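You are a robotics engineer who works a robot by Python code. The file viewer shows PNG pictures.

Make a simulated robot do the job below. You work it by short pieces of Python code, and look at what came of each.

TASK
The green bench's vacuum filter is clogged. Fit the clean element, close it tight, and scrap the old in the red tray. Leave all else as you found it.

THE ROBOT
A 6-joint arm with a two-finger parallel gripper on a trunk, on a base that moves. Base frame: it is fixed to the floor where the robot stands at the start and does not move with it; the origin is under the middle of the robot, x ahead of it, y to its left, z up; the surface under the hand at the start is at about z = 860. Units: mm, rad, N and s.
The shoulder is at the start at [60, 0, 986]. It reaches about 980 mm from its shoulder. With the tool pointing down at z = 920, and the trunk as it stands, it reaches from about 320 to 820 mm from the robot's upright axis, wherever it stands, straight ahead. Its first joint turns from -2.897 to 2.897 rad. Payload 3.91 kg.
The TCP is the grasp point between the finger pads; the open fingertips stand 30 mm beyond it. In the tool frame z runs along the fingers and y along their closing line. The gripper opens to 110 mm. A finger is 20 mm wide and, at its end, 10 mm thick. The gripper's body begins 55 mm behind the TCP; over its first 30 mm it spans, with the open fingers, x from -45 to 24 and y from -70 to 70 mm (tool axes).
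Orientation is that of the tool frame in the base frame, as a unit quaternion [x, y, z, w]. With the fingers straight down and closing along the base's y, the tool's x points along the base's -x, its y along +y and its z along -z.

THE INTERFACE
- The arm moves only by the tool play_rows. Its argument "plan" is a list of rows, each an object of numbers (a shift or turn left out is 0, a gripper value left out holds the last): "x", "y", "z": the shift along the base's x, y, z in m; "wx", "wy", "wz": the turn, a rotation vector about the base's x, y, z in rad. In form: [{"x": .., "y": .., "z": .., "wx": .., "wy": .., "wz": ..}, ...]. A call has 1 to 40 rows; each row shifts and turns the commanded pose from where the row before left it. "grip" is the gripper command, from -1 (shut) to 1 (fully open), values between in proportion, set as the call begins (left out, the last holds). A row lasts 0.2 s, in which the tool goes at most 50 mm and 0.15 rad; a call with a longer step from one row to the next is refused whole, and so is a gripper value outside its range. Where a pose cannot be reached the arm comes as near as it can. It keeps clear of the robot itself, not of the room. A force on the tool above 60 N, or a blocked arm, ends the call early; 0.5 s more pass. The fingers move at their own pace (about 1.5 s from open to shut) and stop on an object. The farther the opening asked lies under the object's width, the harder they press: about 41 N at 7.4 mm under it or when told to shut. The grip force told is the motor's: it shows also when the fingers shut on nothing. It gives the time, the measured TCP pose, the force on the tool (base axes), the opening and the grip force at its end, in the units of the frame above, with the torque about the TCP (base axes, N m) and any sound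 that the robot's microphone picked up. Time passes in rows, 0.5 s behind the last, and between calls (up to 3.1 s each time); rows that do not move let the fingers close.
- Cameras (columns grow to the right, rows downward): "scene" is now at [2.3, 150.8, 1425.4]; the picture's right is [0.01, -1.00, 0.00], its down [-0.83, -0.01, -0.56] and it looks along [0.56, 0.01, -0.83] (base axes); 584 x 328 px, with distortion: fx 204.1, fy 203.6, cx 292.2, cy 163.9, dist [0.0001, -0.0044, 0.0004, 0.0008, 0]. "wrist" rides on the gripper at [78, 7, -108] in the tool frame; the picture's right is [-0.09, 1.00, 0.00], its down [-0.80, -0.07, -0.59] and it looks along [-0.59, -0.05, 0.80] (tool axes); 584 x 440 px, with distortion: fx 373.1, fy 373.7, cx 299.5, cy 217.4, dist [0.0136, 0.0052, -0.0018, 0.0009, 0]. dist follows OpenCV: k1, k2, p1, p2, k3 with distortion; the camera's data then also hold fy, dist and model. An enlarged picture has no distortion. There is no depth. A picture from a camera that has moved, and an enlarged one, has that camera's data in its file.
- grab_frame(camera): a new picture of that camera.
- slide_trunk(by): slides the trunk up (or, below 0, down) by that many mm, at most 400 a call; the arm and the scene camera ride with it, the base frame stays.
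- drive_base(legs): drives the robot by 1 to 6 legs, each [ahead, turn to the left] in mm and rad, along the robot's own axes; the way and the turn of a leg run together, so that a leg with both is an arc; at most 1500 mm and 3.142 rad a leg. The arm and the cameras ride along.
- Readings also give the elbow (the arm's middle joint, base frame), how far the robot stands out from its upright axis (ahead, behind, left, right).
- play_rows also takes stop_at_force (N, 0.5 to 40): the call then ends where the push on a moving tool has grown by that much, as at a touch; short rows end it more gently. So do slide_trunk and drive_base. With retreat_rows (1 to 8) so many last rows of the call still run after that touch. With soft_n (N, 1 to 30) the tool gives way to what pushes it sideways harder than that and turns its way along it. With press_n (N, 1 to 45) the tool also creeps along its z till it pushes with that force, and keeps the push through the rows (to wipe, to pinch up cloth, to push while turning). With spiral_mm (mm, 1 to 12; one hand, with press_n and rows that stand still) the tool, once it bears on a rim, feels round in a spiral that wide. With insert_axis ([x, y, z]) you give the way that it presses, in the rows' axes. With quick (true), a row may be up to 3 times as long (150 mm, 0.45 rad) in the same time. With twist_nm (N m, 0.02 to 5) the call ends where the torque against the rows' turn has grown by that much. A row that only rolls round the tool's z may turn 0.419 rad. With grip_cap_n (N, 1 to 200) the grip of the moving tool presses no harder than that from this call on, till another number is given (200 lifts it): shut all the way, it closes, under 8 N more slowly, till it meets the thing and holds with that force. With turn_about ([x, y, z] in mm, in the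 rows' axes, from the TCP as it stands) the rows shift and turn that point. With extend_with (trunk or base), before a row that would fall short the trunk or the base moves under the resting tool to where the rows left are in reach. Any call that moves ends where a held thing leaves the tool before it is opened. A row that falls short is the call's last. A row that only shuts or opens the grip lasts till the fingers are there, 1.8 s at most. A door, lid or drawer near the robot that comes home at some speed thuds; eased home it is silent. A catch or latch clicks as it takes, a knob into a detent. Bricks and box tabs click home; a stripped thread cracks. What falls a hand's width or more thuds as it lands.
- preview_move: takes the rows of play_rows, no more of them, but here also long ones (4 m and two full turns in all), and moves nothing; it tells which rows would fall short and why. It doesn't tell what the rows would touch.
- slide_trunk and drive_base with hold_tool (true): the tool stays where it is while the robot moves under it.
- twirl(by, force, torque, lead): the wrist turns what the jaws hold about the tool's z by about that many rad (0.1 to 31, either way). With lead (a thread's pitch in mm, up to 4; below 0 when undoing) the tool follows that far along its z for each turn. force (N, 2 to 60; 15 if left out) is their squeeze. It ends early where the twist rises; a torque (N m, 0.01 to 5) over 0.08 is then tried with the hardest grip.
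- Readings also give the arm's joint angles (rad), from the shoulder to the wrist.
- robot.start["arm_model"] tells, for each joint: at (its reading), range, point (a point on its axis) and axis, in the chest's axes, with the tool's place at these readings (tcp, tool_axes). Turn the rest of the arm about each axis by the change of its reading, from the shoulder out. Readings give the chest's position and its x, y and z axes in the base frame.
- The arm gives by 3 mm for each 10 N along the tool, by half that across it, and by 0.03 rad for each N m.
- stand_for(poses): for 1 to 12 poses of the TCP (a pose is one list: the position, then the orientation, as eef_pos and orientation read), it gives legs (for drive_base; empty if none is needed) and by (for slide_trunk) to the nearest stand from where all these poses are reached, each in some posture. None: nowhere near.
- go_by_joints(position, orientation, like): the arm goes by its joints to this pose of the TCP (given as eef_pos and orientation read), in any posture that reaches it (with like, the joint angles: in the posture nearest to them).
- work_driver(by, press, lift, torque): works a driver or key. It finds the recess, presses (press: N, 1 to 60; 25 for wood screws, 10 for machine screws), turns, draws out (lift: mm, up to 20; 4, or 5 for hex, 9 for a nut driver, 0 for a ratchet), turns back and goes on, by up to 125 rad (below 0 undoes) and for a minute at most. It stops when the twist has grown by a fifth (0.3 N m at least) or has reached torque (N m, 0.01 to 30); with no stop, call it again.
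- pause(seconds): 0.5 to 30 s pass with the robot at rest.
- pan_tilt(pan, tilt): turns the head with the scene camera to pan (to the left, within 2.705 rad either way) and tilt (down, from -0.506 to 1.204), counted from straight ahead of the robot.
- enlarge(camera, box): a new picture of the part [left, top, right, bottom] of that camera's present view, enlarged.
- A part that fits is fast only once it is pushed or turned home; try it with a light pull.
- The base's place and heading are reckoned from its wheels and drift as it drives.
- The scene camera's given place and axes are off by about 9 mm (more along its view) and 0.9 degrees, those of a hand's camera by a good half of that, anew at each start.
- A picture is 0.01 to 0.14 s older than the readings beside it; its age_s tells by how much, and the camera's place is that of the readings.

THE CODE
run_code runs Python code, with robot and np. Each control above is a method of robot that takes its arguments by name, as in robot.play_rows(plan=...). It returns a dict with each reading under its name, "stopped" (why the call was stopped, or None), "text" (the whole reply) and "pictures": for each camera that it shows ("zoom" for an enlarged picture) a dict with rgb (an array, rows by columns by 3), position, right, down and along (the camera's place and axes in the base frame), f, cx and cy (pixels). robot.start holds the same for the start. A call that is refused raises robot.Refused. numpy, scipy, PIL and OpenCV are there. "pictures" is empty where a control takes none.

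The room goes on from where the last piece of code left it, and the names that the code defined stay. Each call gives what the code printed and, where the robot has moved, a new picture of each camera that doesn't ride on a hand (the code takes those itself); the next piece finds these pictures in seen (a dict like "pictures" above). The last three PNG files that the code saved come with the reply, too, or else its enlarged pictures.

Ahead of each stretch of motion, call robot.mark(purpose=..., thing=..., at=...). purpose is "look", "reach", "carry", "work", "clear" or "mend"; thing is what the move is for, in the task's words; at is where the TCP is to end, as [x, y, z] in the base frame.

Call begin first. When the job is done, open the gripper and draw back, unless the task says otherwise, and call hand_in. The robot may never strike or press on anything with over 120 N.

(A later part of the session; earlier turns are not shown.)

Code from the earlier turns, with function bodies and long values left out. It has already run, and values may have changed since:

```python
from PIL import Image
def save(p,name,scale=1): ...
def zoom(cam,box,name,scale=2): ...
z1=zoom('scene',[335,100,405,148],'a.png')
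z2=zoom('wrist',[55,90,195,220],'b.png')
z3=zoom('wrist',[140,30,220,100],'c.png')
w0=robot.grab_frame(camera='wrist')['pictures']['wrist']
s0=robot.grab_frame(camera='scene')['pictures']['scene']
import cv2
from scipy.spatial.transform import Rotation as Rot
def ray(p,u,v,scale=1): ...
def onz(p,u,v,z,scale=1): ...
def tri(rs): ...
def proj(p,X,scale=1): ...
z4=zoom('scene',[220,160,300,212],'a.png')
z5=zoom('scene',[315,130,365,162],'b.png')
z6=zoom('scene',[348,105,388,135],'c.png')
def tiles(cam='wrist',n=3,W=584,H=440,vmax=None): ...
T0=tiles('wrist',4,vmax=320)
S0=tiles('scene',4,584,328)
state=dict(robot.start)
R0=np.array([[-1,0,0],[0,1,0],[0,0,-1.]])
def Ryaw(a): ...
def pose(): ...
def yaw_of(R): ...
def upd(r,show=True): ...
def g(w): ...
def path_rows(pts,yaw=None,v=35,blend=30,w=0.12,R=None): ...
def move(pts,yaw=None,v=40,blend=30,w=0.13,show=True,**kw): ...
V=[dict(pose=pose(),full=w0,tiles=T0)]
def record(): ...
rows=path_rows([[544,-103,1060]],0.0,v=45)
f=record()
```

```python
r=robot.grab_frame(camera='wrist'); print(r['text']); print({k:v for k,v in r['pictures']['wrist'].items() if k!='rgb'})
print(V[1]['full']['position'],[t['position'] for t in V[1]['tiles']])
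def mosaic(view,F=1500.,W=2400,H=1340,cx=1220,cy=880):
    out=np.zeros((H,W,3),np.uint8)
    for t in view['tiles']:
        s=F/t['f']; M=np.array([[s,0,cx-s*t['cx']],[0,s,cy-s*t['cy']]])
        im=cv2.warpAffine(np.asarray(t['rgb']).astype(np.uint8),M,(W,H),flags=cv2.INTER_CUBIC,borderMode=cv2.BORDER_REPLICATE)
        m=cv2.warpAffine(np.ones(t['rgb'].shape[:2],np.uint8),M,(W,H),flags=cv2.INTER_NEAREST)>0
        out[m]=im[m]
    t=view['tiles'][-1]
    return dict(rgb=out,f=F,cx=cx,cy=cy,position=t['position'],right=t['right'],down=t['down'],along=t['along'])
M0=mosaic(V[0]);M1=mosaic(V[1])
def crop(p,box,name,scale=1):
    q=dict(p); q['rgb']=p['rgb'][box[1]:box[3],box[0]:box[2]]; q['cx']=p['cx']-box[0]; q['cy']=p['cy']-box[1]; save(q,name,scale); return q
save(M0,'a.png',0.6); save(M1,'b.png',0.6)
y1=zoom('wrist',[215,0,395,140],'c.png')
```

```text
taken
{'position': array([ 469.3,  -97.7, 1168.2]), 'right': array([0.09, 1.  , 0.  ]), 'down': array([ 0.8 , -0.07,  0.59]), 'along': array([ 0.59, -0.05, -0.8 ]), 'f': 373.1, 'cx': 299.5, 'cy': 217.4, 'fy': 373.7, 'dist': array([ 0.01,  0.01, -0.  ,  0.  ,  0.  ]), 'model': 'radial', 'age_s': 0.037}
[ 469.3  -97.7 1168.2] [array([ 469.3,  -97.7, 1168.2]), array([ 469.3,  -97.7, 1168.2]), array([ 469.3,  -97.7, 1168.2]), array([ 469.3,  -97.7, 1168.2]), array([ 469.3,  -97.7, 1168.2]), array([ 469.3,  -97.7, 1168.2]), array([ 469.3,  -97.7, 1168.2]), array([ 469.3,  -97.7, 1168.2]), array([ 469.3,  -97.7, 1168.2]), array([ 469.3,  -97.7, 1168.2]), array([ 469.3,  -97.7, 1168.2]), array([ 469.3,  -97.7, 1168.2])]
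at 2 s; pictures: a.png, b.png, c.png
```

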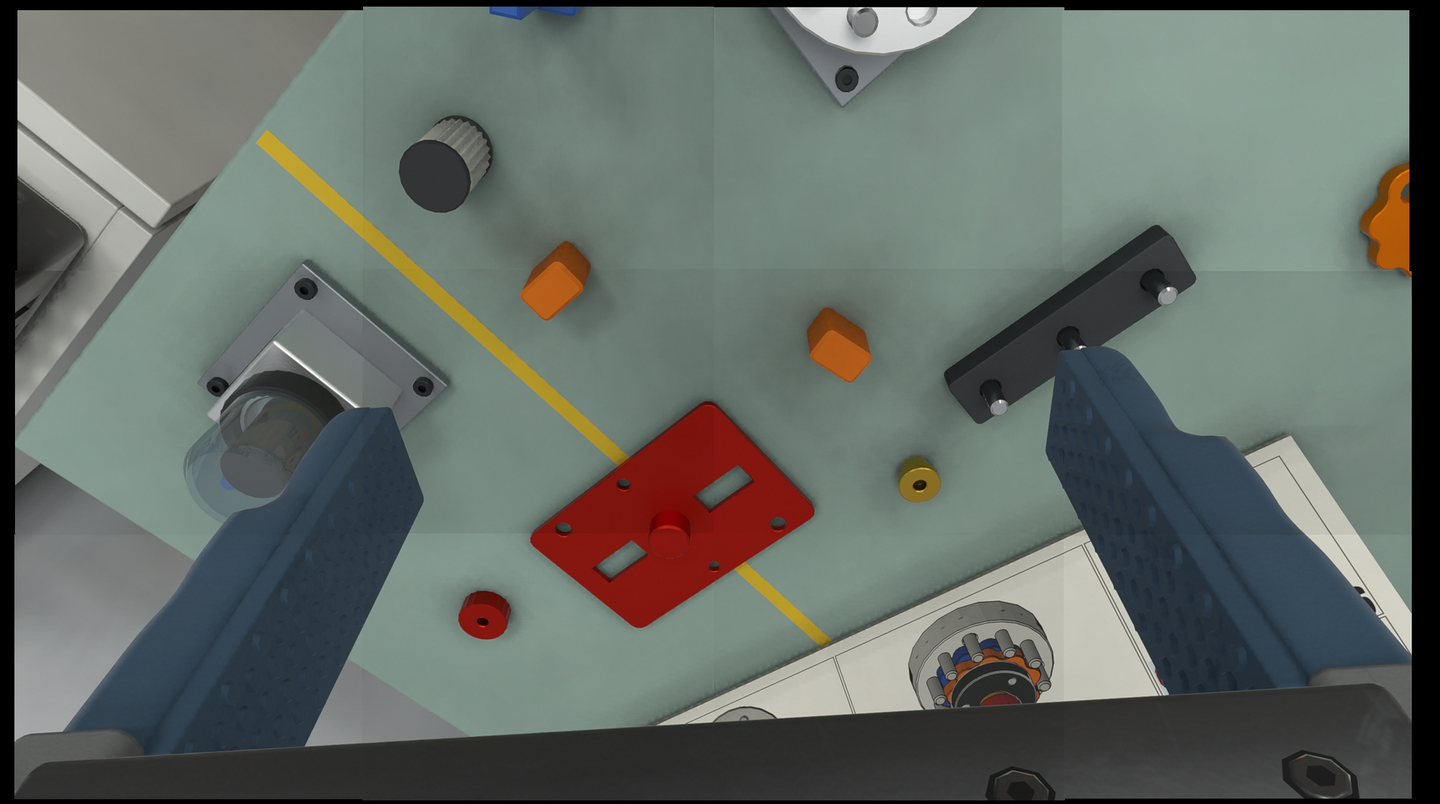

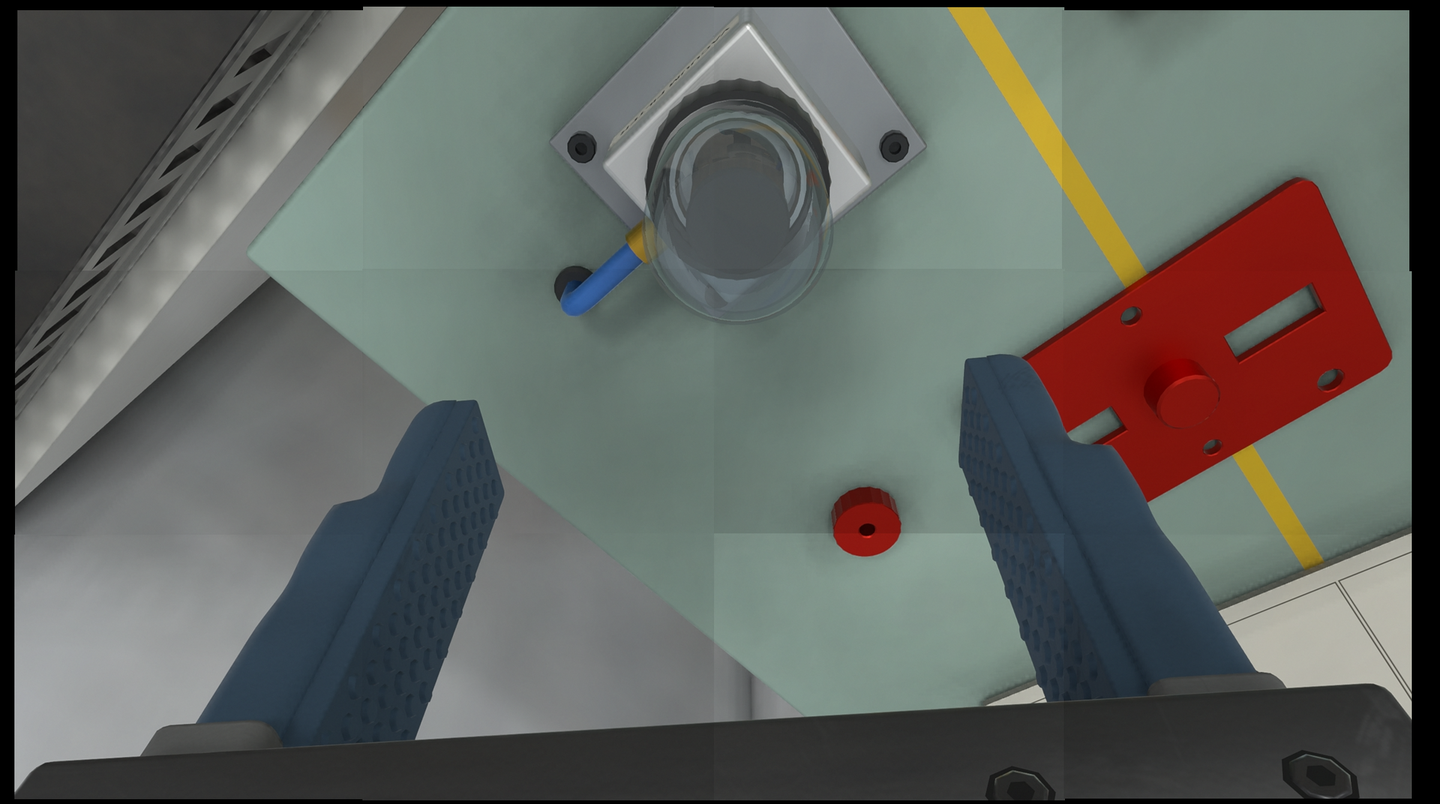

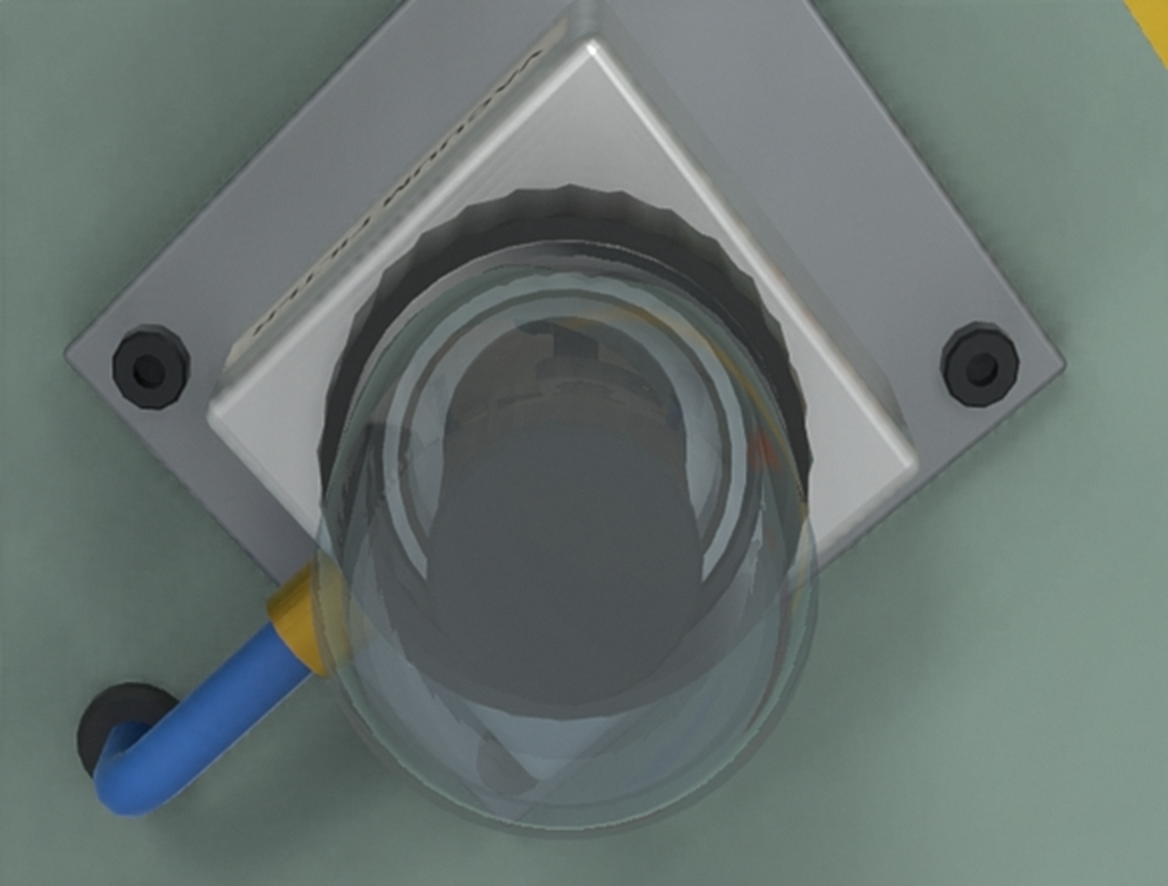

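```python
def Rc(p): return np.stack([p['right'],p['down'],p['along']],1).astype(float)
am=robot.start['arm_model']; Rt0=np.array(am['tool_axes']).T
pt0=np.array(am['tcp'])+[0,0,986.]
Rtc=Rt0.T@Rc(w0); ptc=Rt0.T@(w0['position']-pt0); print(ptc,Rtc)
def tool_from(p):
    R=Rc(p)@Rtc.T; return np.array(p['position'])-R@ptc,R
for M,w in((M0,109.9),(M1,79.9)):
    pt,R=tool_from(M); print(pt,Rot.from_matrix(R@R0.T).as_rotvec()*1000)
    print(proj(M,[pt+R@np.array([x,y*w/2,30]) for y in(-1,1) for x in(10,-10)],0.6))
def patches(items,name,half=30,sc=5,cols=5):
    from PIL import ImageDraw
    n=len(items); rows=(n+cols-1)//cols; S=2*half*sc
    out=Image.new('RGB',(cols*S,rows*S))
    for i,(p,(u,v),lab) in enumerate(items):
        M=np.array([[sc,0,S/2-sc*u],[0,sc,S/2-sc*v]],float)
        im=Image.fromarray(cv2.warpAffine(np.asarray(p['rgb']).astype(np.uint8),M,(S,S),flags=cv2.INTER_CUBIC))
        im=im.point(lambda x:int(255*(x/255)**0.7))
        d=ImageDraw.Draw(im); d.line([S/2-6,S/2,S/2+6,S/2],fill=(0,255,0)); d.line([S/2,S/2-6,S/2,S/2+6],fill=(0,255,0)); d.text((3,3),lab,fill=(255,255,0))
        out.paste(im,((i%cols)*S,(i//cols)*S))
    out.save(name)
def us(u,v,s): return ((u+.5)/s-.5,(v+.5)/s-.5)
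obs=[]
def add(p,cam,s,**kw):
    for k,(u,v) in kw.items(): obs.append([p,cam,k,np.array(us(u,v,s))])
add(M0,'w',0.6,nut=(482.5,621.5),h1=(623.5,484),h2=(778,523),h3=(714,566),knob=(668.5,541))
add(M1,'w',0.6,nut=(867,529.5),h1=(1130.5,314.5),h2=(1330,379),h3=(1212,446),knob=(1186,400))
add(z2,'w',2,sB=(893,470),sC=(307,471),sA=(559,192))
add(y1,'w',2,sB=(982,369),sC=(149,371))
patches([(o[0],o[3],o[2]) for o in obs],'a.png')
patches([(M,us(u,v,.6),'') for M,(u,v) in [(M0,(391,408)),(M0,(423,499)),(M0,(1059,351)),(M0,(1046,451)),(M1,(477,401)),(M1,(504,492)),(M1,(966,359)),(M1,(959,462))]],'b.png',cols=4)
```

```text
[  77.6     6.21 -108.  ] [[-0.09 -0.8  -0.59]
 [ 1.   -0.07 -0.05]
 [-0.   -0.59  0.8 ]]
[ 437.    105.1  1144.09] [-0.   0.   0.1]
[[ 408.05  391.09]
 [ 440.71  487.72]
 [1059.08  337.6 ]
 [1044.79  441.47]]
[ 546.8  -104.07 1060.13] [-0.85  0.9  -0.96]
[[494.18 383.93]
 [520.81 481.51]
 [967.41 345.09]
 [959.93 447.93]]
at 2 s; pictures: a.png, b.png
```

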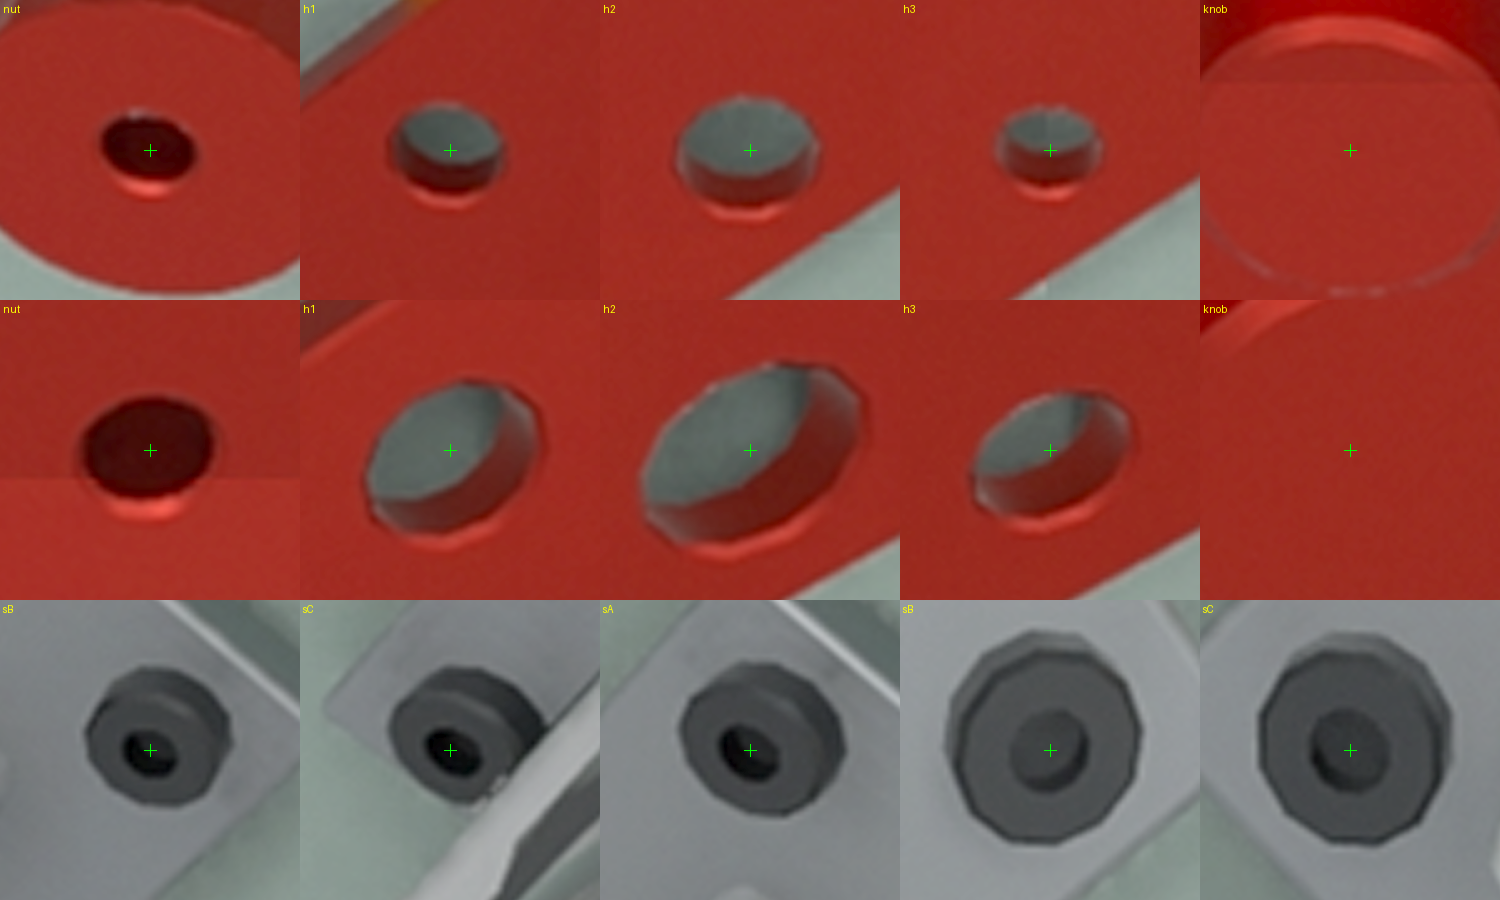

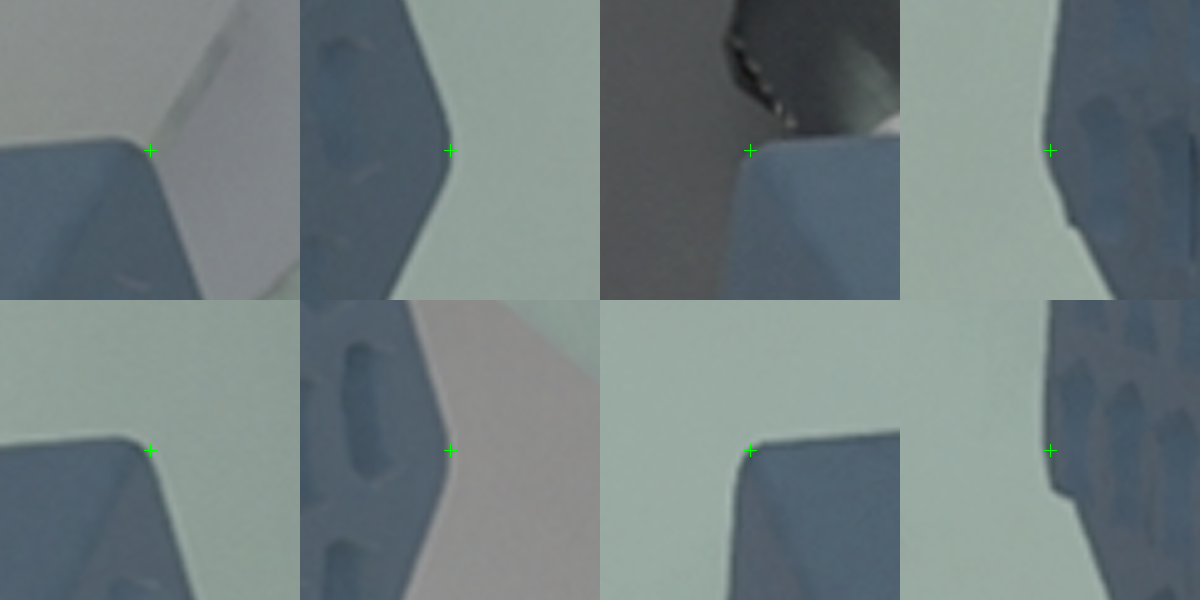

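```python
obs=[o for o in obs if o[2]!='knob']
for o in obs:
    if o[2] in('h1','h2','h3'): o[3]=o[3]+([0,2.0] if o[0] is M1 else [-0.4,0.6])
add(z1,'s',2,sA=(453,538),sB=(287,394),sC=(646,423),nut=(257,40),bA=(501,435),bB=(356,314),bC=(644,352))
add(z2,'w',2,bA=(475,340),bC=(288,545))
add(y1,'w',2,bA=(592,45),bB=(914,464),bC=(213,415))
add(M0,'w',0.6,sJ=(846,80),ynut=(919.5,484.5),h4=(563.5,528.5))
SM=mosaic(dict(tiles=S0),F=816.,W=2340,H=1320,cx=1170,cy=657)
fing=[(109.9,1,-1,M0,(391,407)),(109.9,-1,-1,M0,(423.5,499)),(109.9,1,1,M0,(1058.5,350)),(109.9,-1,1,M0,(1045,451)),(79.9,1,-1,M1,(477,400)),(79.9,-1,-1,M1,(504.5,492)),(79.9,1,1,M1,(965,358)),(79.9,-1,1,M1,(958.5,460))]
fing=[(w,sx,sy,M,np.array(us(*uv,.6))) for w,sx,sy,M,uv in fing]
from scipy.optimize import least_squares
CAL={'w':np.zeros(6),'s':np.zeros(6)}
def cor(p,cam,c=None,extra=None):
    c=CAL[cam] if c is None else c
    R=Rc(p); U,_,Vt=np.linalg.svd(R); R=U@Vt
    q=dict(p); q['position']=np.array(p['position'])+R@c[:3]; R2=R@Rot.from_rotvec(c[3:]/1000).as_matrix()
    if extra is not None:
        q['position']=q['position']+extra[:3]; R2=Rot.from_rotvec(extra[3:]/1000).as_matrix()@R2
    q['right'],q['down'],q['along']=R2.T; return q
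planes=[['sA','sB','sC'],['bA','bB','bC'],['h1','h2','h3','h4']]
def BA(verbose=True,sp=0.3,sr=0.7,cons=None):
    global PT,FP,EX
    from collections import Counter
    key=lambda o:(o[1],)+tuple(np.round(o[0]['position'],1))+tuple(np.round(o[0]['along'],3))
    names=[k for k in sorted(set(o[2] for o in obs)) if len(set(key(o) for o in obs if o[2]==k))>1]
    O=[o for o in obs if o[2] in names]; views=sorted(set(key(o) for o in O))
    X0=[tri([ray(o[0],*o[3]) for o in O if o[2]==k])[0] for k in names]
    nv=len(views)
    def res(x,det=False):
        c={'w':x[:6],'s':x[6:12]}; fp=x[12:15]; E=x[15:15+6*nv].reshape(-1,6); P=dict(zip(names,x[15+6*nv:].reshape(-1,3)))
        r=[c['w'][:3]/3,c['w'][3:]/5,c['s'][:3]/7,c['s'][3:]/10,(fp-[9.7,1.0,30])/[0.5,1,0.5],(E[:,:3]/sp).ravel(),(E[:,3:]/sr).ravel()]
        for o in O:
            e=(proj(cor(o[0],o[1],c[o[1]],E[views.index(key(o))]),P[o[2]])[0]-o[3])/o[0]['f']*1000; r.append(e/0.6)
            if det and np.abs(e).max()>1.2: print('  res',o[1],o[2],e)
        for w,sx,sy,M,uv in fing:
            pt,R=tool_from(M); e=(proj(cor(M,'w',c['w']),pt+R@[sx*fp[0],sy*(w/2+fp[1]),fp[2]])[0]-uv)/M['f']*1000; r.append(e/1.5)
            if det and np.abs(e).max()>2: print('  fing',e)
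        for pl in planes:
            zs=np.array([P[k][2] for k in pl if k in P])
            if len(zs)>1: r.append((zs-zs.mean())/0.15)
        if cons: r.append(np.ravel(cons(P,c)))
        return np.concatenate(r)
    s=least_squares(res,np.r_[CAL['w'],CAL['s'],9.7,1,30,np.zeros(6*nv),np.ravel(X0)]); x=s.x
    sd=np.sqrt(np.diag(np.linalg.inv(s.jac.T@s.jac)))
    CAL['w'],CAL['s']=x[:6].copy(),x[6:12].copy(); FP=x[12:15]; PT=dict(zip(names,x[15+6*nv:].reshape(-1,3))); EX=dict(zip(views,x[15:15+6*nv].reshape(-1,6)))
    if verbose:
        res(x,True); print('cost',s.cost,'w',x[:6],sd[:6],'\ns',x[6:12],sd[6:12],'fp',FP)
        for k,e in EX.items(): print(k[0],np.array(k[1:4]),e)
        for k,d in zip(names,sd[15+6*nv:].reshape(-1,3)): print(k,PT[k],d)
        print('axis from screws',(PT['sB']+PT['sC'])/2,'block',(PT['bB']+PT['bC'])/2)
BA()
it=[(SM,proj(cor(SM,'s'),PT[k])[0],k) for k in('h1','h2','h3')]
for k,z in(('sJ',868),('ynut',875),('h4',863)):
    o=[o for o in obs if o[2]==k][0]; it.append((SM,proj(cor(SM,'s'),onz(cor(M0,'w'),*o[3],z))[0],k))
print([(i[2],i[1]) for i in it]); patches(it,'a.png',half=15,sc=10,cols=3)
```

```text
fing [ 0.11 -2.24]
cost 9.851075364102883 w [ 2.93 -2.87  1.69 -3.37 -7.93  1.15] [0.36 0.58 1.35 3.15 2.03 1.49] 
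s [ -0.88   0.56  -6.67  -4.56  -1.2  -12.41] [3.57 3.43 3.49 4.51 4.56 3.85] fp [ 9.65  0.89 29.94]
s [   2.3  150.8 1425.4] [-0.01  0.    0.01 -0.03  0.02  0.05]
w [ 359.4  111.3 1252.1] [-0.04 -0.08  0.07 -0.16 -0.12 -0.35]
w [ 469.3  -97.7 1168.2] [ 0.05  0.08 -0.08  0.05  0.03  0.19]
bA [503.42 -94.61 897.48] [0.9  0.47 1.56]
bB [546.58 -63.17 897.47] [0.95 0.48 1.57]
bC [ 534.48 -138.01  897.44] [0.93 0.55 1.57]
h1 [611.13  33.12 863.17] [1.07 0.55 1.62]
h2 [643.77 111.   863.18] [1.18 0.67 1.62]
h3 [669.66  73.93 863.18] [1.22 0.64 1.62]
nut [692.82 -61.22 869.39] [1.3  0.63 1.8 ]
sA [492.78 -89.   868.36] [0.96 0.59 1.63]
sB [544.92 -51.7  868.32] [1.   0.51 1.62]
sC [ 536.   -149.36  868.35] [0.98 0.62 1.63]
axis from screws [ 540.46 -100.53  868.34] block [ 540.53 -100.59  897.46]
[('h1', array([1298.48,  469.77])), ('h2', array([1219.85,  445.92])), ('h3', array([1255.28,  429.56])), ('sJ', array([1177.54,  608.29])), ('ynut', array([1147.73,  453.64])), ('h4', array([1332.63,  453.12]))]
at 2 s; pictures: a.png
```

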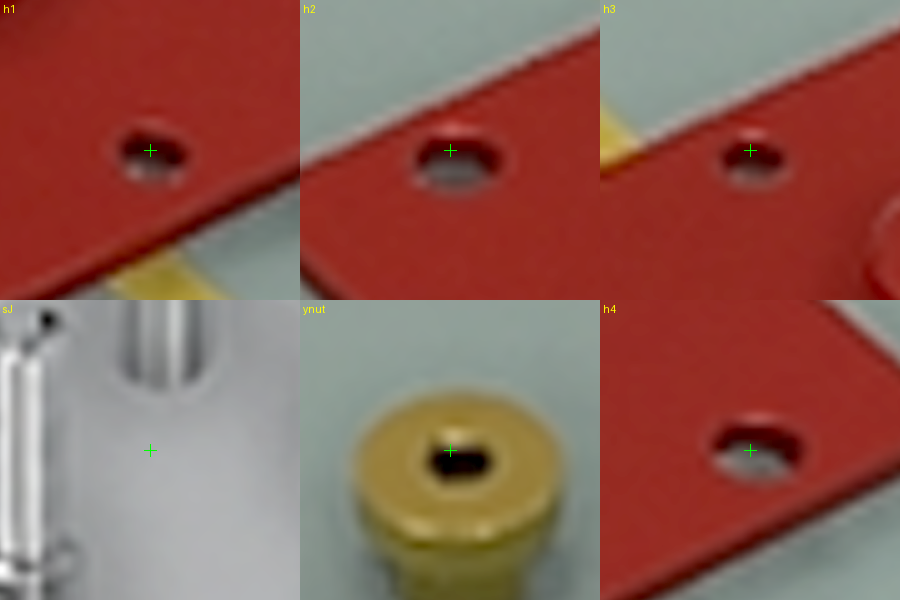

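```python
add(SM,'s',1,h1=(1298.85,470.4),h2=(1220.55,446.9),h3=(1255.65,430.4),ynut=(1148.8,454.6),h4=(1333.3,453.1))
BA()
from PIL import ImageDraw
def overlay(p,cam,circs,name,scale=2):
    q=cor(p,cam); im=Image.fromarray(np.asarray(p['rgb']).astype(np.uint8)); im=im.resize((int(im.width*scale),int(im.height*scale)),Image.LANCZOS); d=ImageDraw.Draw(im)
    for (x,y,z,r),col in zip(circs,['red','lime','yellow','cyan','magenta','orange','white']*3):
        a=np.linspace(0,2*np.pi,60,endpoint=False)
        for u,v in proj(q,np.stack([x+r*np.cos(a),y+r*np.sin(a),z+0*a],1),scale): d.ellipse([u-1,v-1,u+1,v+1],fill=col)
    im.save(name)
def fitcirc(sets,x0,fixed={}):
    def res(x):
        r=[]
        for p,cam,s,pts in sets:
            q=cor(p,cam)
            for u,v in pts: r.append(np.linalg.norm(onz(q,u,v,x[2],s)[:2]-x[:2])-x[3])
        return np.r_[r,[(x[k]-v)*30 for k,v in fixed.items()]]
    s=least_squares(res,np.array(x0,float)); return s.x,float(np.abs(s.fun).max())
print('new top',fitcirc([(z3,'w',2,[(341,485),(381,602),(478,684),(588,701),(680,651),(721,542),(679,420),(584,336),(471,318),(372,381)]),(z5,'s',2,[(525,285),(597,227),(685,297),(612,352),(548,240),(660,250)])],[444,-8,903,13]))
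print('new bot',fitcirc([(z3,'w',2,[(640,187),(550,220),(750,224),(820,315),(838,390),(815,480)]),(z5,'s',2,[(484,433),(505,478),(565,498),(620,478)])],[444,-8,860,13]))
print('old top',fitcirc([(z6,'s',2,[(483,222),(505,186),(555,172),(615,188),(650,235)]),(z2,'w',2,[(321,685),(350,740),(400,772),(445,780),(485,770)]),(y1,'w',2,[(427,575),(470,665),(565,703),(660,668),(703,575)])],[540,-100,940,13]))
print('bowl top',fitcirc([(z6,'s',2,[(450,128),(500,90),(570,75),(660,100),(715,155)]),(z2,'w',2,[(217,700),(232,755),(280,815),(325,846)]),(y1,'w',2,[(340,705),(420,793),(560,838),(700,800),(790,708)])],[540,-100,950,21]))
cx,cy=(PT['sB']+PT['sC'])[:2]/2
C=[(cx,cy,898,25),(cx,cy,912,25),(cx,cy,954,21),(cx,cy,940,13)]
overlay(z6,'s',C,'a.png');overlay(y1,'w',C,'b.png');overlay(z2,'w',C,'c.png')
```

```text
fing [ 0.08 -2.22]
cost 10.892192684634654 w [ 2.98 -2.93  1.8  -3.61 -8.21  1.07] [0.35 0.58 1.34 3.12 1.95 1.47] 
s [-0.09 -0.69 -9.36 -5.6  -3.6  -9.5 ] [3.33 3.21 2.16 4.16 4.06 2.62] fp [ 9.64  0.86 29.95]
s [   2.3  150.8 1425.4] [-0.01  0.    0.01 -0.01  0.03  0.05]
w [ 359.4  111.3 1252.1] [-0.04 -0.08  0.05 -0.14 -0.11 -0.35]
w [ 469.3  -97.7 1168.2] [ 0.05  0.08 -0.07  0.03  0.02  0.2 ]
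bA [503.48 -94.65 897.49] [0.89 0.46 1.55]
bB [546.64 -63.23 897.49] [0.94 0.47 1.55]
bC [ 534.53 -138.05  897.45] [0.92 0.54 1.56]
h1 [611.21  33.04 863.09] [1.07 0.54 1.61]
h2 [643.84 110.89 863.09] [1.17 0.65 1.61]
h3 [669.74  73.85 863.09] [1.21 0.62 1.61]
h4 [636.59  -3.55 863.1 ] [1.16 0.64 1.61]
nut [692.85 -61.28 869.46] [1.28 0.62 1.78]
sA [492.85 -89.04 868.3 ] [0.95 0.58 1.61]
sB [545.02 -51.76 868.27] [0.99 0.49 1.59]
sC [ 536.07 -149.42  868.29] [0.97 0.61 1.61]
ynut [617.11 183.01 875.21] [2.03 0.78 2.81]
axis from screws [ 540.54 -100.59  868.28] block [ 540.58 -100.64  897.47]
new top (array([443.5 ,  -6.66, 899.26,  13.25]), 0.2973868742408605)
new bot (array([443.5 ,  -6.64, 858.45,  12.86]), 0.2702788668471108)
old top (array([ 540.78, -100.62,  940.03,   12.97]), 0.5736676972298813)
bowl top (array([ 541.23, -100.29,  951.38,   21.92]), 1.0236203003457653)
at 2 s; pictures: a.png, b.png, c.png
```

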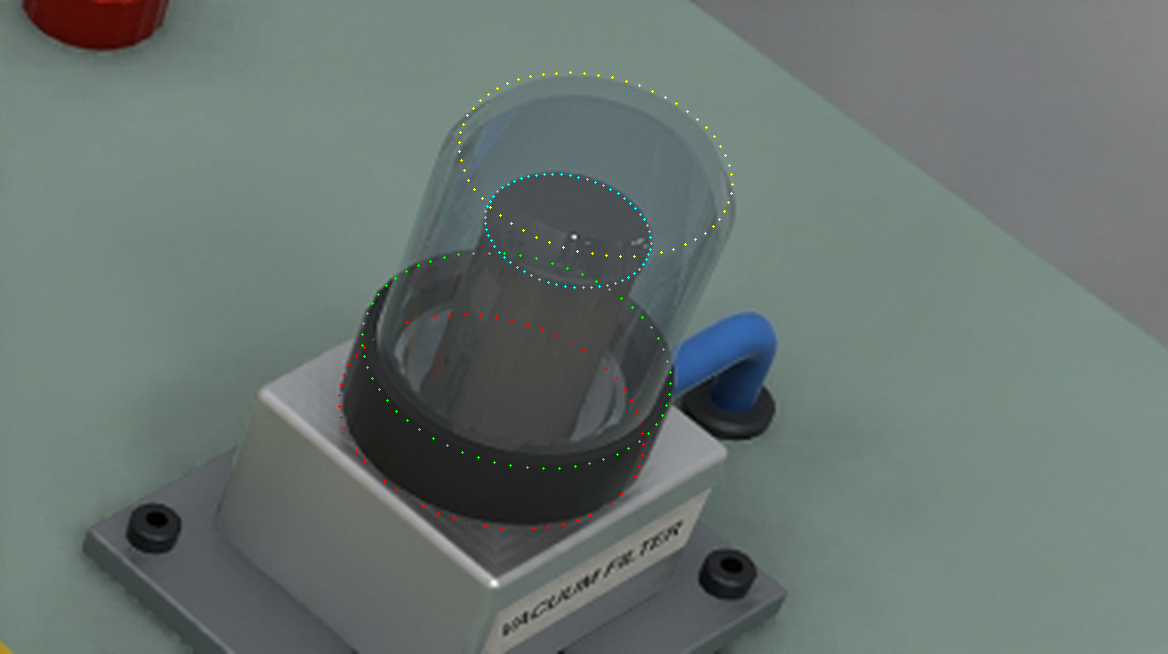

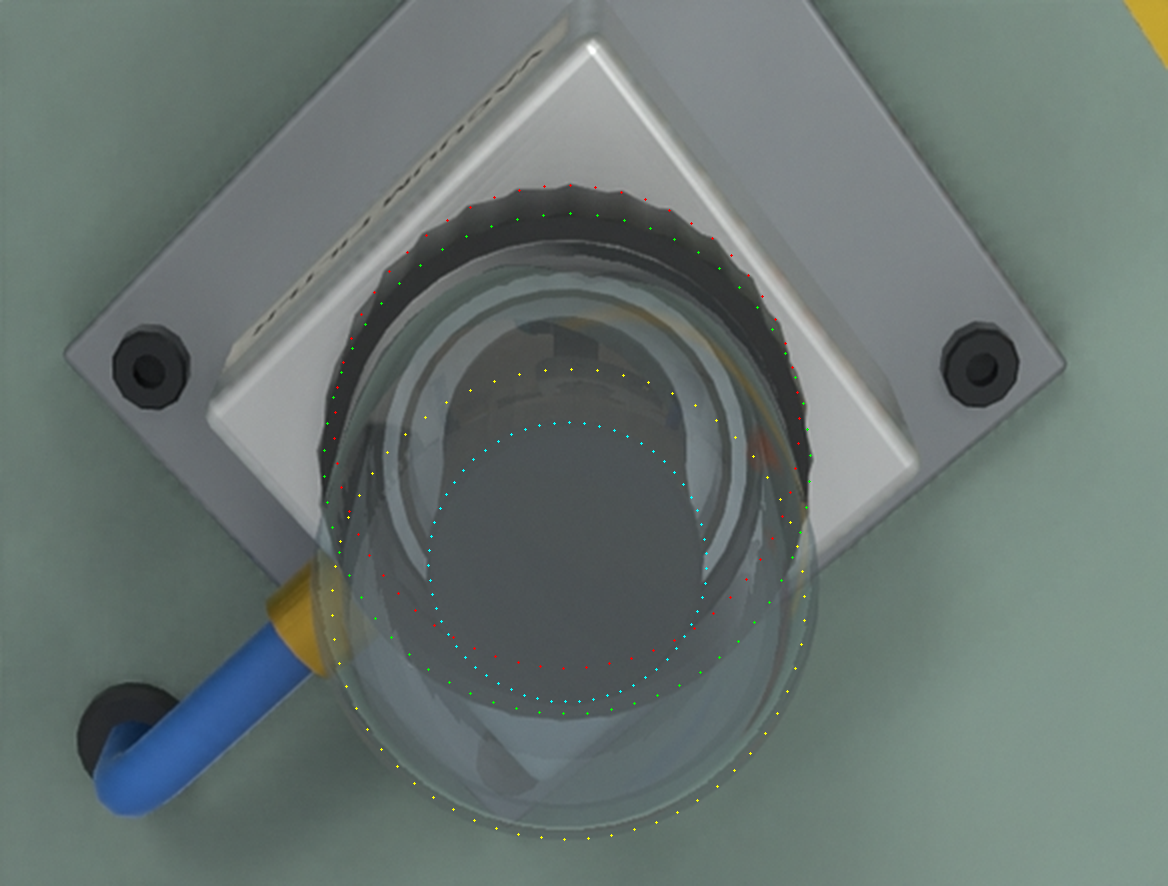

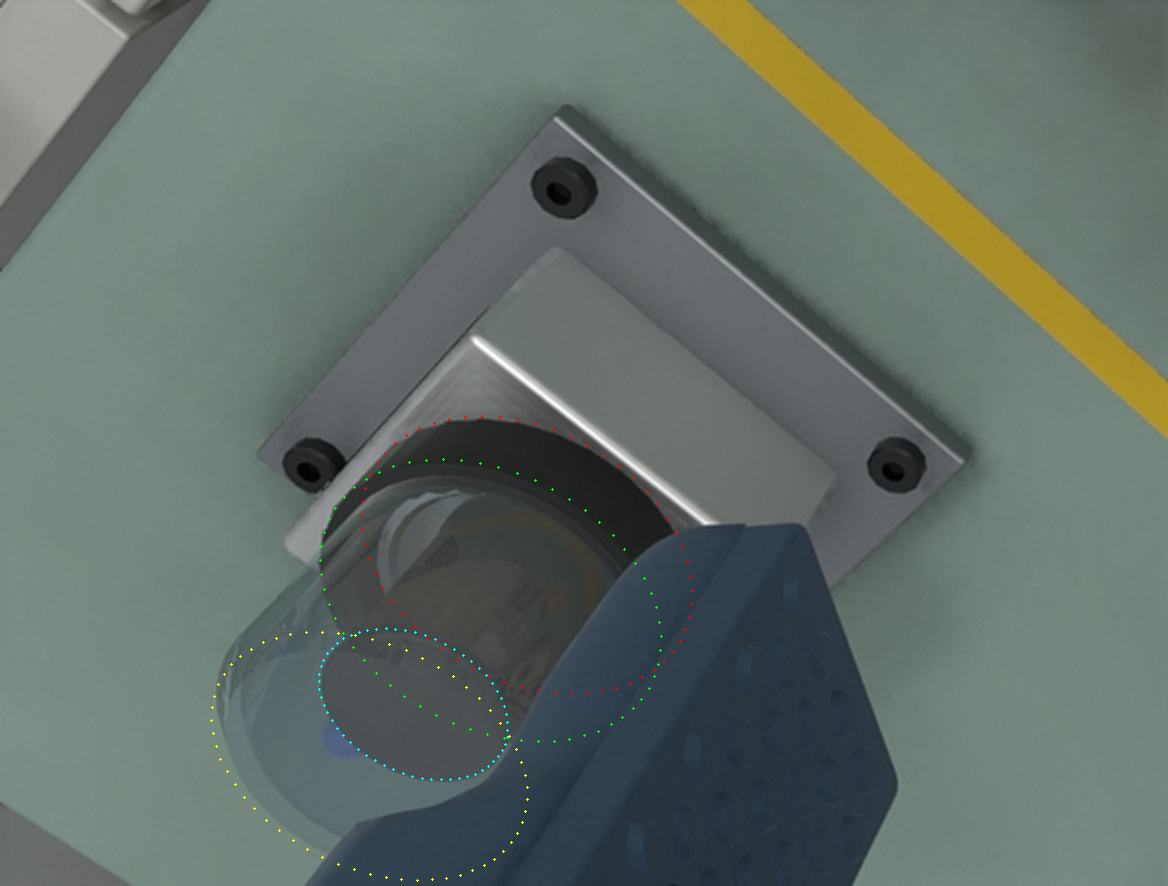

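```python
def pose():
    return tool_from(robot.grab_frame(camera='wrist')['pictures']['wrist'])
def upd(r,show=True):
    state.update({k:v for k,v in r.items() if k!='pictures'})
    if show:
        p,R=pose(); y=yaw_of(R)
        print('\n'.join(l for l in r['text'].split('\n') if not l.startswith(('elbow','trunk','stands','chest','head','robot x','orient'))),'\n=> tcp',p,'yaw %.3f'%y,'tilt mrad',Rot.from_matrix(R@Ryaw(y).T).as_rotvec()[:2]*1000,'stopped',r['stopped'],'\n')
    return r
AX=np.array([540.6,-100.6])
move([[*AX,992]],-0.5,v=35)
f=record(); M2=mosaic(V[-1]); save(M2,'a.png',0.6)
it=[(M2,proj(cor(M2,'w'),PT[k])[0],k) for k in PT]; it=[i for i in it if 20<i[1][0]<2380 and 20<i[1][1]<1300]
print([(i[2],i[1]) for i in it]); patches(it,'b.png',half=40,sc=4,cols=4)
```

```text
clock: 4.0
eef_pos: [538.9, -98.8, 991.9]
contact_force: [0.0, -1.0, 0.4]
wrist_torque: [0.01, 0.02, 0.02]
width: 79.9
finger_force: 0.1
joint angles: [0.204, 0.293, 0.0, 1.824, 0.0, 1.021, 0.3]
joints allow a turn about the tool's z of: [2.618, -3.316] 
=> tcp [538.55 -98.96 994.34] yaw -0.504 tilt mrad [-4.32 -0.93] stopped None 

[('bA', array([1084.01,  229.71])), ('bB', array([1466.94,  372.85])), ('bC', array([977.3 , 591.15])), ('h1', array([2204.84,  294.14])), ('h4', array([2012.25,  549.87])), ('nut', array([1816.33,  938.43])), ('sA', array([1086.11,   83.93])), ('sB', array([1505.66,  253.66])), ('sC', array([954.11, 554.96]))]
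at 4 s; pictures: scene, a.png, b.png
```

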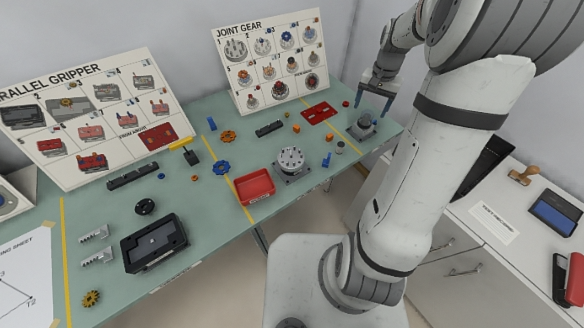

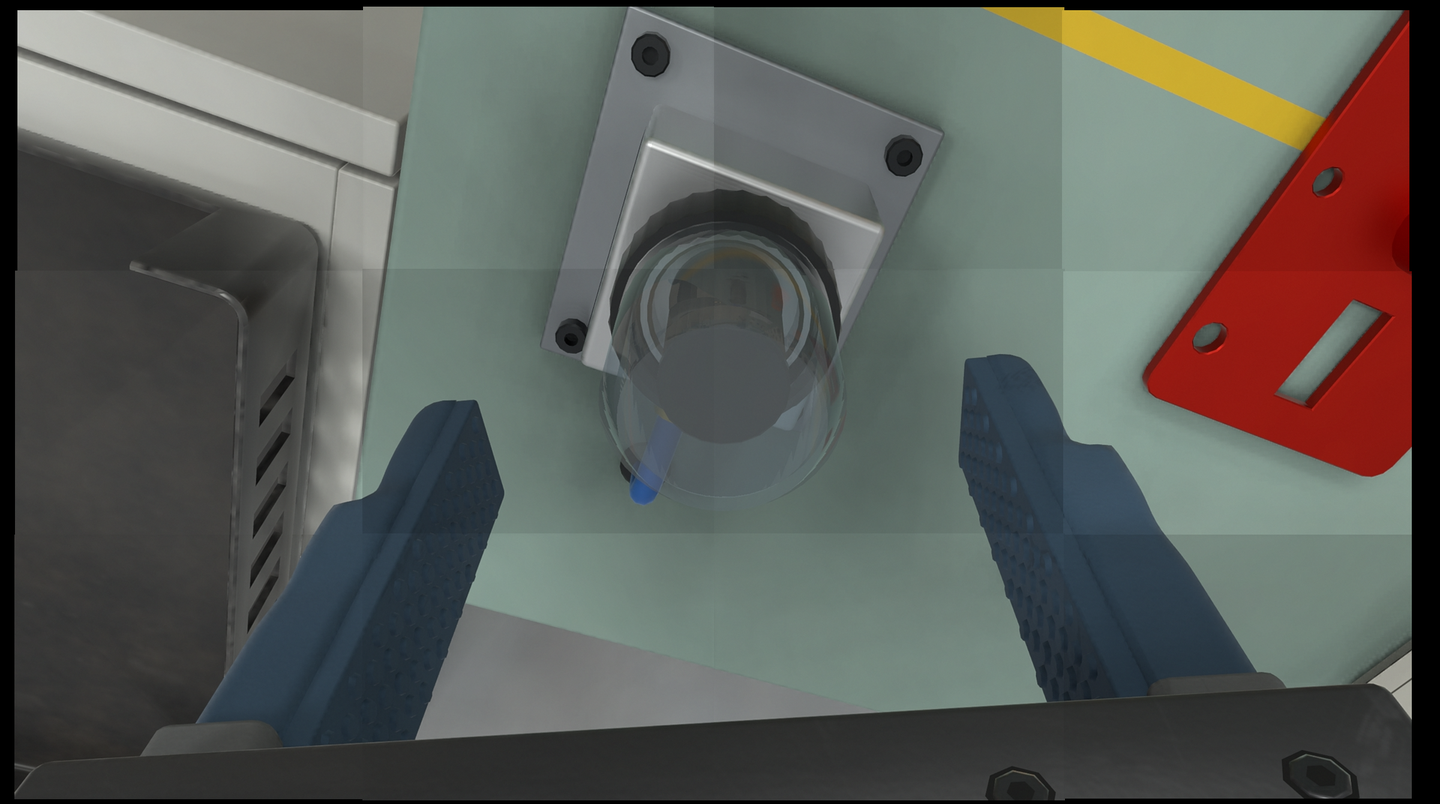

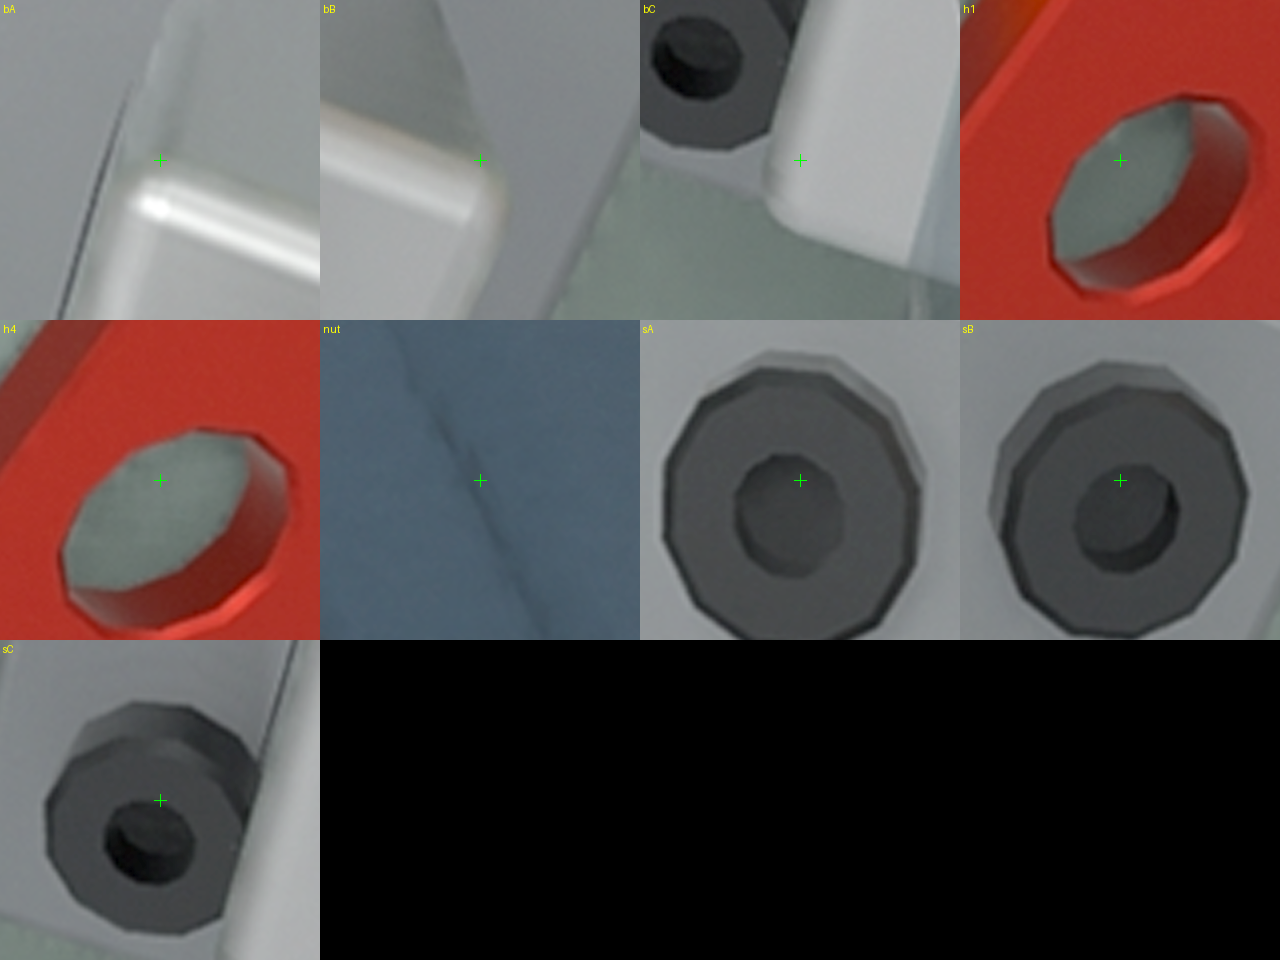

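```python
def addp(it,half,sc,cam='w',cols=4,**kw):
    S=2*half*sc
    for i,(p,uv,k) in enumerate(it):
        if k in kw:
            u,v=kw[k]; obs.append([p,cam,k,np.array(uv)+(np.array([u-(i%cols)*S,v-(i//cols)*S])-S/2)/sc])
addp(it,40,4,bA=(152,203),h1=(1150,196),h4=(175,530),sA=(789,516),sB=(1126,518),sC=(149,843))
def FK(q,chest=np.array([0,0,986.])):
    R=np.eye(3); t=np.zeros(3)
    for a0,pt,ax,a in zip(am['at'],am['point'],am['axis'],q):
        ax=np.array(ax,float); pt=np.array(pt,float)
        if not ax.any(): continue
        Q=Rot.from_rotvec(ax/np.linalg.norm(ax)*(a-a0)).as_matrix()
        t=t+R@(pt-Q@pt); R=R@Q
    return R@np.array(am['tcp'])+t+chest,R@Rt0
for q in ([-0.272, -0.04, 0.0, 1.817, 0.0, 1.367, 0.272],[0.211, 0.258, 0.0, 1.679, 0.0, 1.204, -0.211],state['joint angles']):
    p,R=FK(q); print(p,Rot.from_matrix(R@R0.T).as_rotvec()*1000)
print(state['text'])
for i in range(3): print(pose()[0], robot.grab_frame(camera='scene')['pictures']['scene']['position'])
BA(sp=1.0,sr=1.5,cons=lambda P,c:[(P['sA'][2]-868.3)/1.0])
```

```text
[ 436.72  105.06 1143.6 ] [-0.65  2.33  0.1 ]
[ 546.6  -104.25 1061.08] [-0.08 -0.58  0.1 ]
[538.03 -98.92 993.31] [   0.22   -3.61 -503.9 ]
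clock: 4.0
eef_pos: [538.9, -98.8, 991.9]
orientation: [0.248, 0.969, 0.0, 0.001]
contact_force: [0.0, -1.0, 0.4]
wrist_torque: [0.01, 0.02, 0.02]
width: 79.9
finger_force: 0.1
joint angles: [0.204, 0.293, 0.0, 1.824, 0.0, 1.021, 0.3]
elbow: [208.9, -33.7, 1359.3]
joints allow a turn about the tool's z of: [2.618, -3.316]
trunk travel left (down, up): [-411.0, 199.0]
robot x, y, heading: [-0.6, -2.8, -0.0]
stands out: [588.0, 260.0, 263.0, 263.0]
chest position: [1.0, 0.2, 986.2]
chest axes: [[1.0, 0.0, -0.0004], [0.0, 1.0, 0.0001], [0.0004, -0.0001, 1.0]]
head pan, tilt: [0.01, 0.97]
[538.55 -98.96 994.34] [   2.7  150.7 1425.4]
[538.55 -98.96 994.34] [   2.7  150.7 1425.4]
[538.55 -98.96 994.34] [   2.7  150.7 1425.4]
  fing [-0.12 -2.09]
cost 13.626566347914277 w [ 2.89 -3.14  2.48 -4.09 -7.71  0.77] [0.48 0.56 1.09 3.08 2.76 1.52] 
s [ 0.19 -0.75 -8.12 -4.61 -3.16 -9.74] [3.5  3.39 2.88 4.3  4.32 2.96] fp [ 9.61  0.67 30.06]
s [   2.3  150.8 1425.4] [-0.08 -0.    0.15 -0.07  0.1   0.22]
w [ 359.4  111.3 1252.1] [ 0.02 -0.43  0.48 -0.51 -0.62 -0.67]
w [ 469.3  -97.7 1168.2] [ 0.18  0.01  0.57 -0.1  -0.19  0.36]
w [ 473.5  -55.6 1102.1] [-0.13  0.42 -1.74  0.18  0.48 -0.08]
bA [503.96 -94.78 898.03] [0.88 0.75 0.94]
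bB [547.02 -63.4  898.03] [0.93 0.75 0.95]
bC [ 534.97 -138.1   898.  ] [0.92 0.85 0.95]
h1 [611.41  32.79 863.79] [1.09 0.84 1.13]
h2 [643.96 110.45 863.79] [1.23 1.   1.14]
h3 [669.85  73.5  863.79] [1.3  0.95 1.14]
h4 [637.05  -4.   863.76] [1.18 0.85 1.13]
nut [692.82 -61.37 870.38] [1.38 0.92 1.27]
sA [493.33 -89.28 868.84] [0.92 0.77 0.9 ]
sB [545.42 -51.94 868.84] [0.96 0.76 0.92]
sC [ 536.55 -149.48  868.86] [0.97 0.92 0.92]
ynut [617.45 182.46 875.66] [2.05 1.18 2.53]
axis from screws [ 540.99 -100.71  868.85] block [ 541.   -100.75  898.02]
at 4 s; pictures: none, as the robot has not moved
```

```python
def pose():
    p1,R1=tool_from(robot.grab_frame(camera='wrist')['pictures']['wrist'])
    p2,R2=np.array(state['eef_pos'],float),Rot.from_quat(state['orientation']).as_matrix()
    p3,R3=FK(state['joint angles'],np.array([0,0,state['chest position'][2]-0.2]))
    return (p1+p2+p3)/3,Rot.from_matrix([R1,R2,R3]).mean([1,1,.4]).as_matrix()
AX=np.array([541.0,-100.7]); print(pose()[0])
move([[AX[0],AX[1]+0.3,975],[AX[0],AX[1]+0.3,947.5]],-0.8,v=22,grip=g(66))
y3=zoom('wrist',[170,60,430,300],'a.png')
print([ (k,proj(cor(y3,'w'),PT[k],2)[0]) for k in('sA','sB','sC','bA')])
```

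```text
[538.5  -98.89 993.18]
clock: 5.1
eef_pos: [541.1, -102.5, 948.3]
contact_force: [0.1, -0.7, -0.5]
wrist_torque: [-0.02, 0.02, -0.05]
width: 66.1
finger_force: 0.0
joint angles: [0.209, 0.356, 0.0, 1.868, -0.002, 0.922, 0.59]
joints allow a turn about the tool's z of: [2.443, -3.491] 
=> tcp [ 540.6  -102.72  948.2 ] yaw -0.797 tilt mrad [-1.97  3.  ] stopped None 

[('sA', array([347.72, -65.05])), ('sB', array([864.74, -31.42])), ('sC', array([368.4 , 450.92])), ('bA', array([363.09, 100.65]))]
at 5 s; pictures: scene, a.png
```

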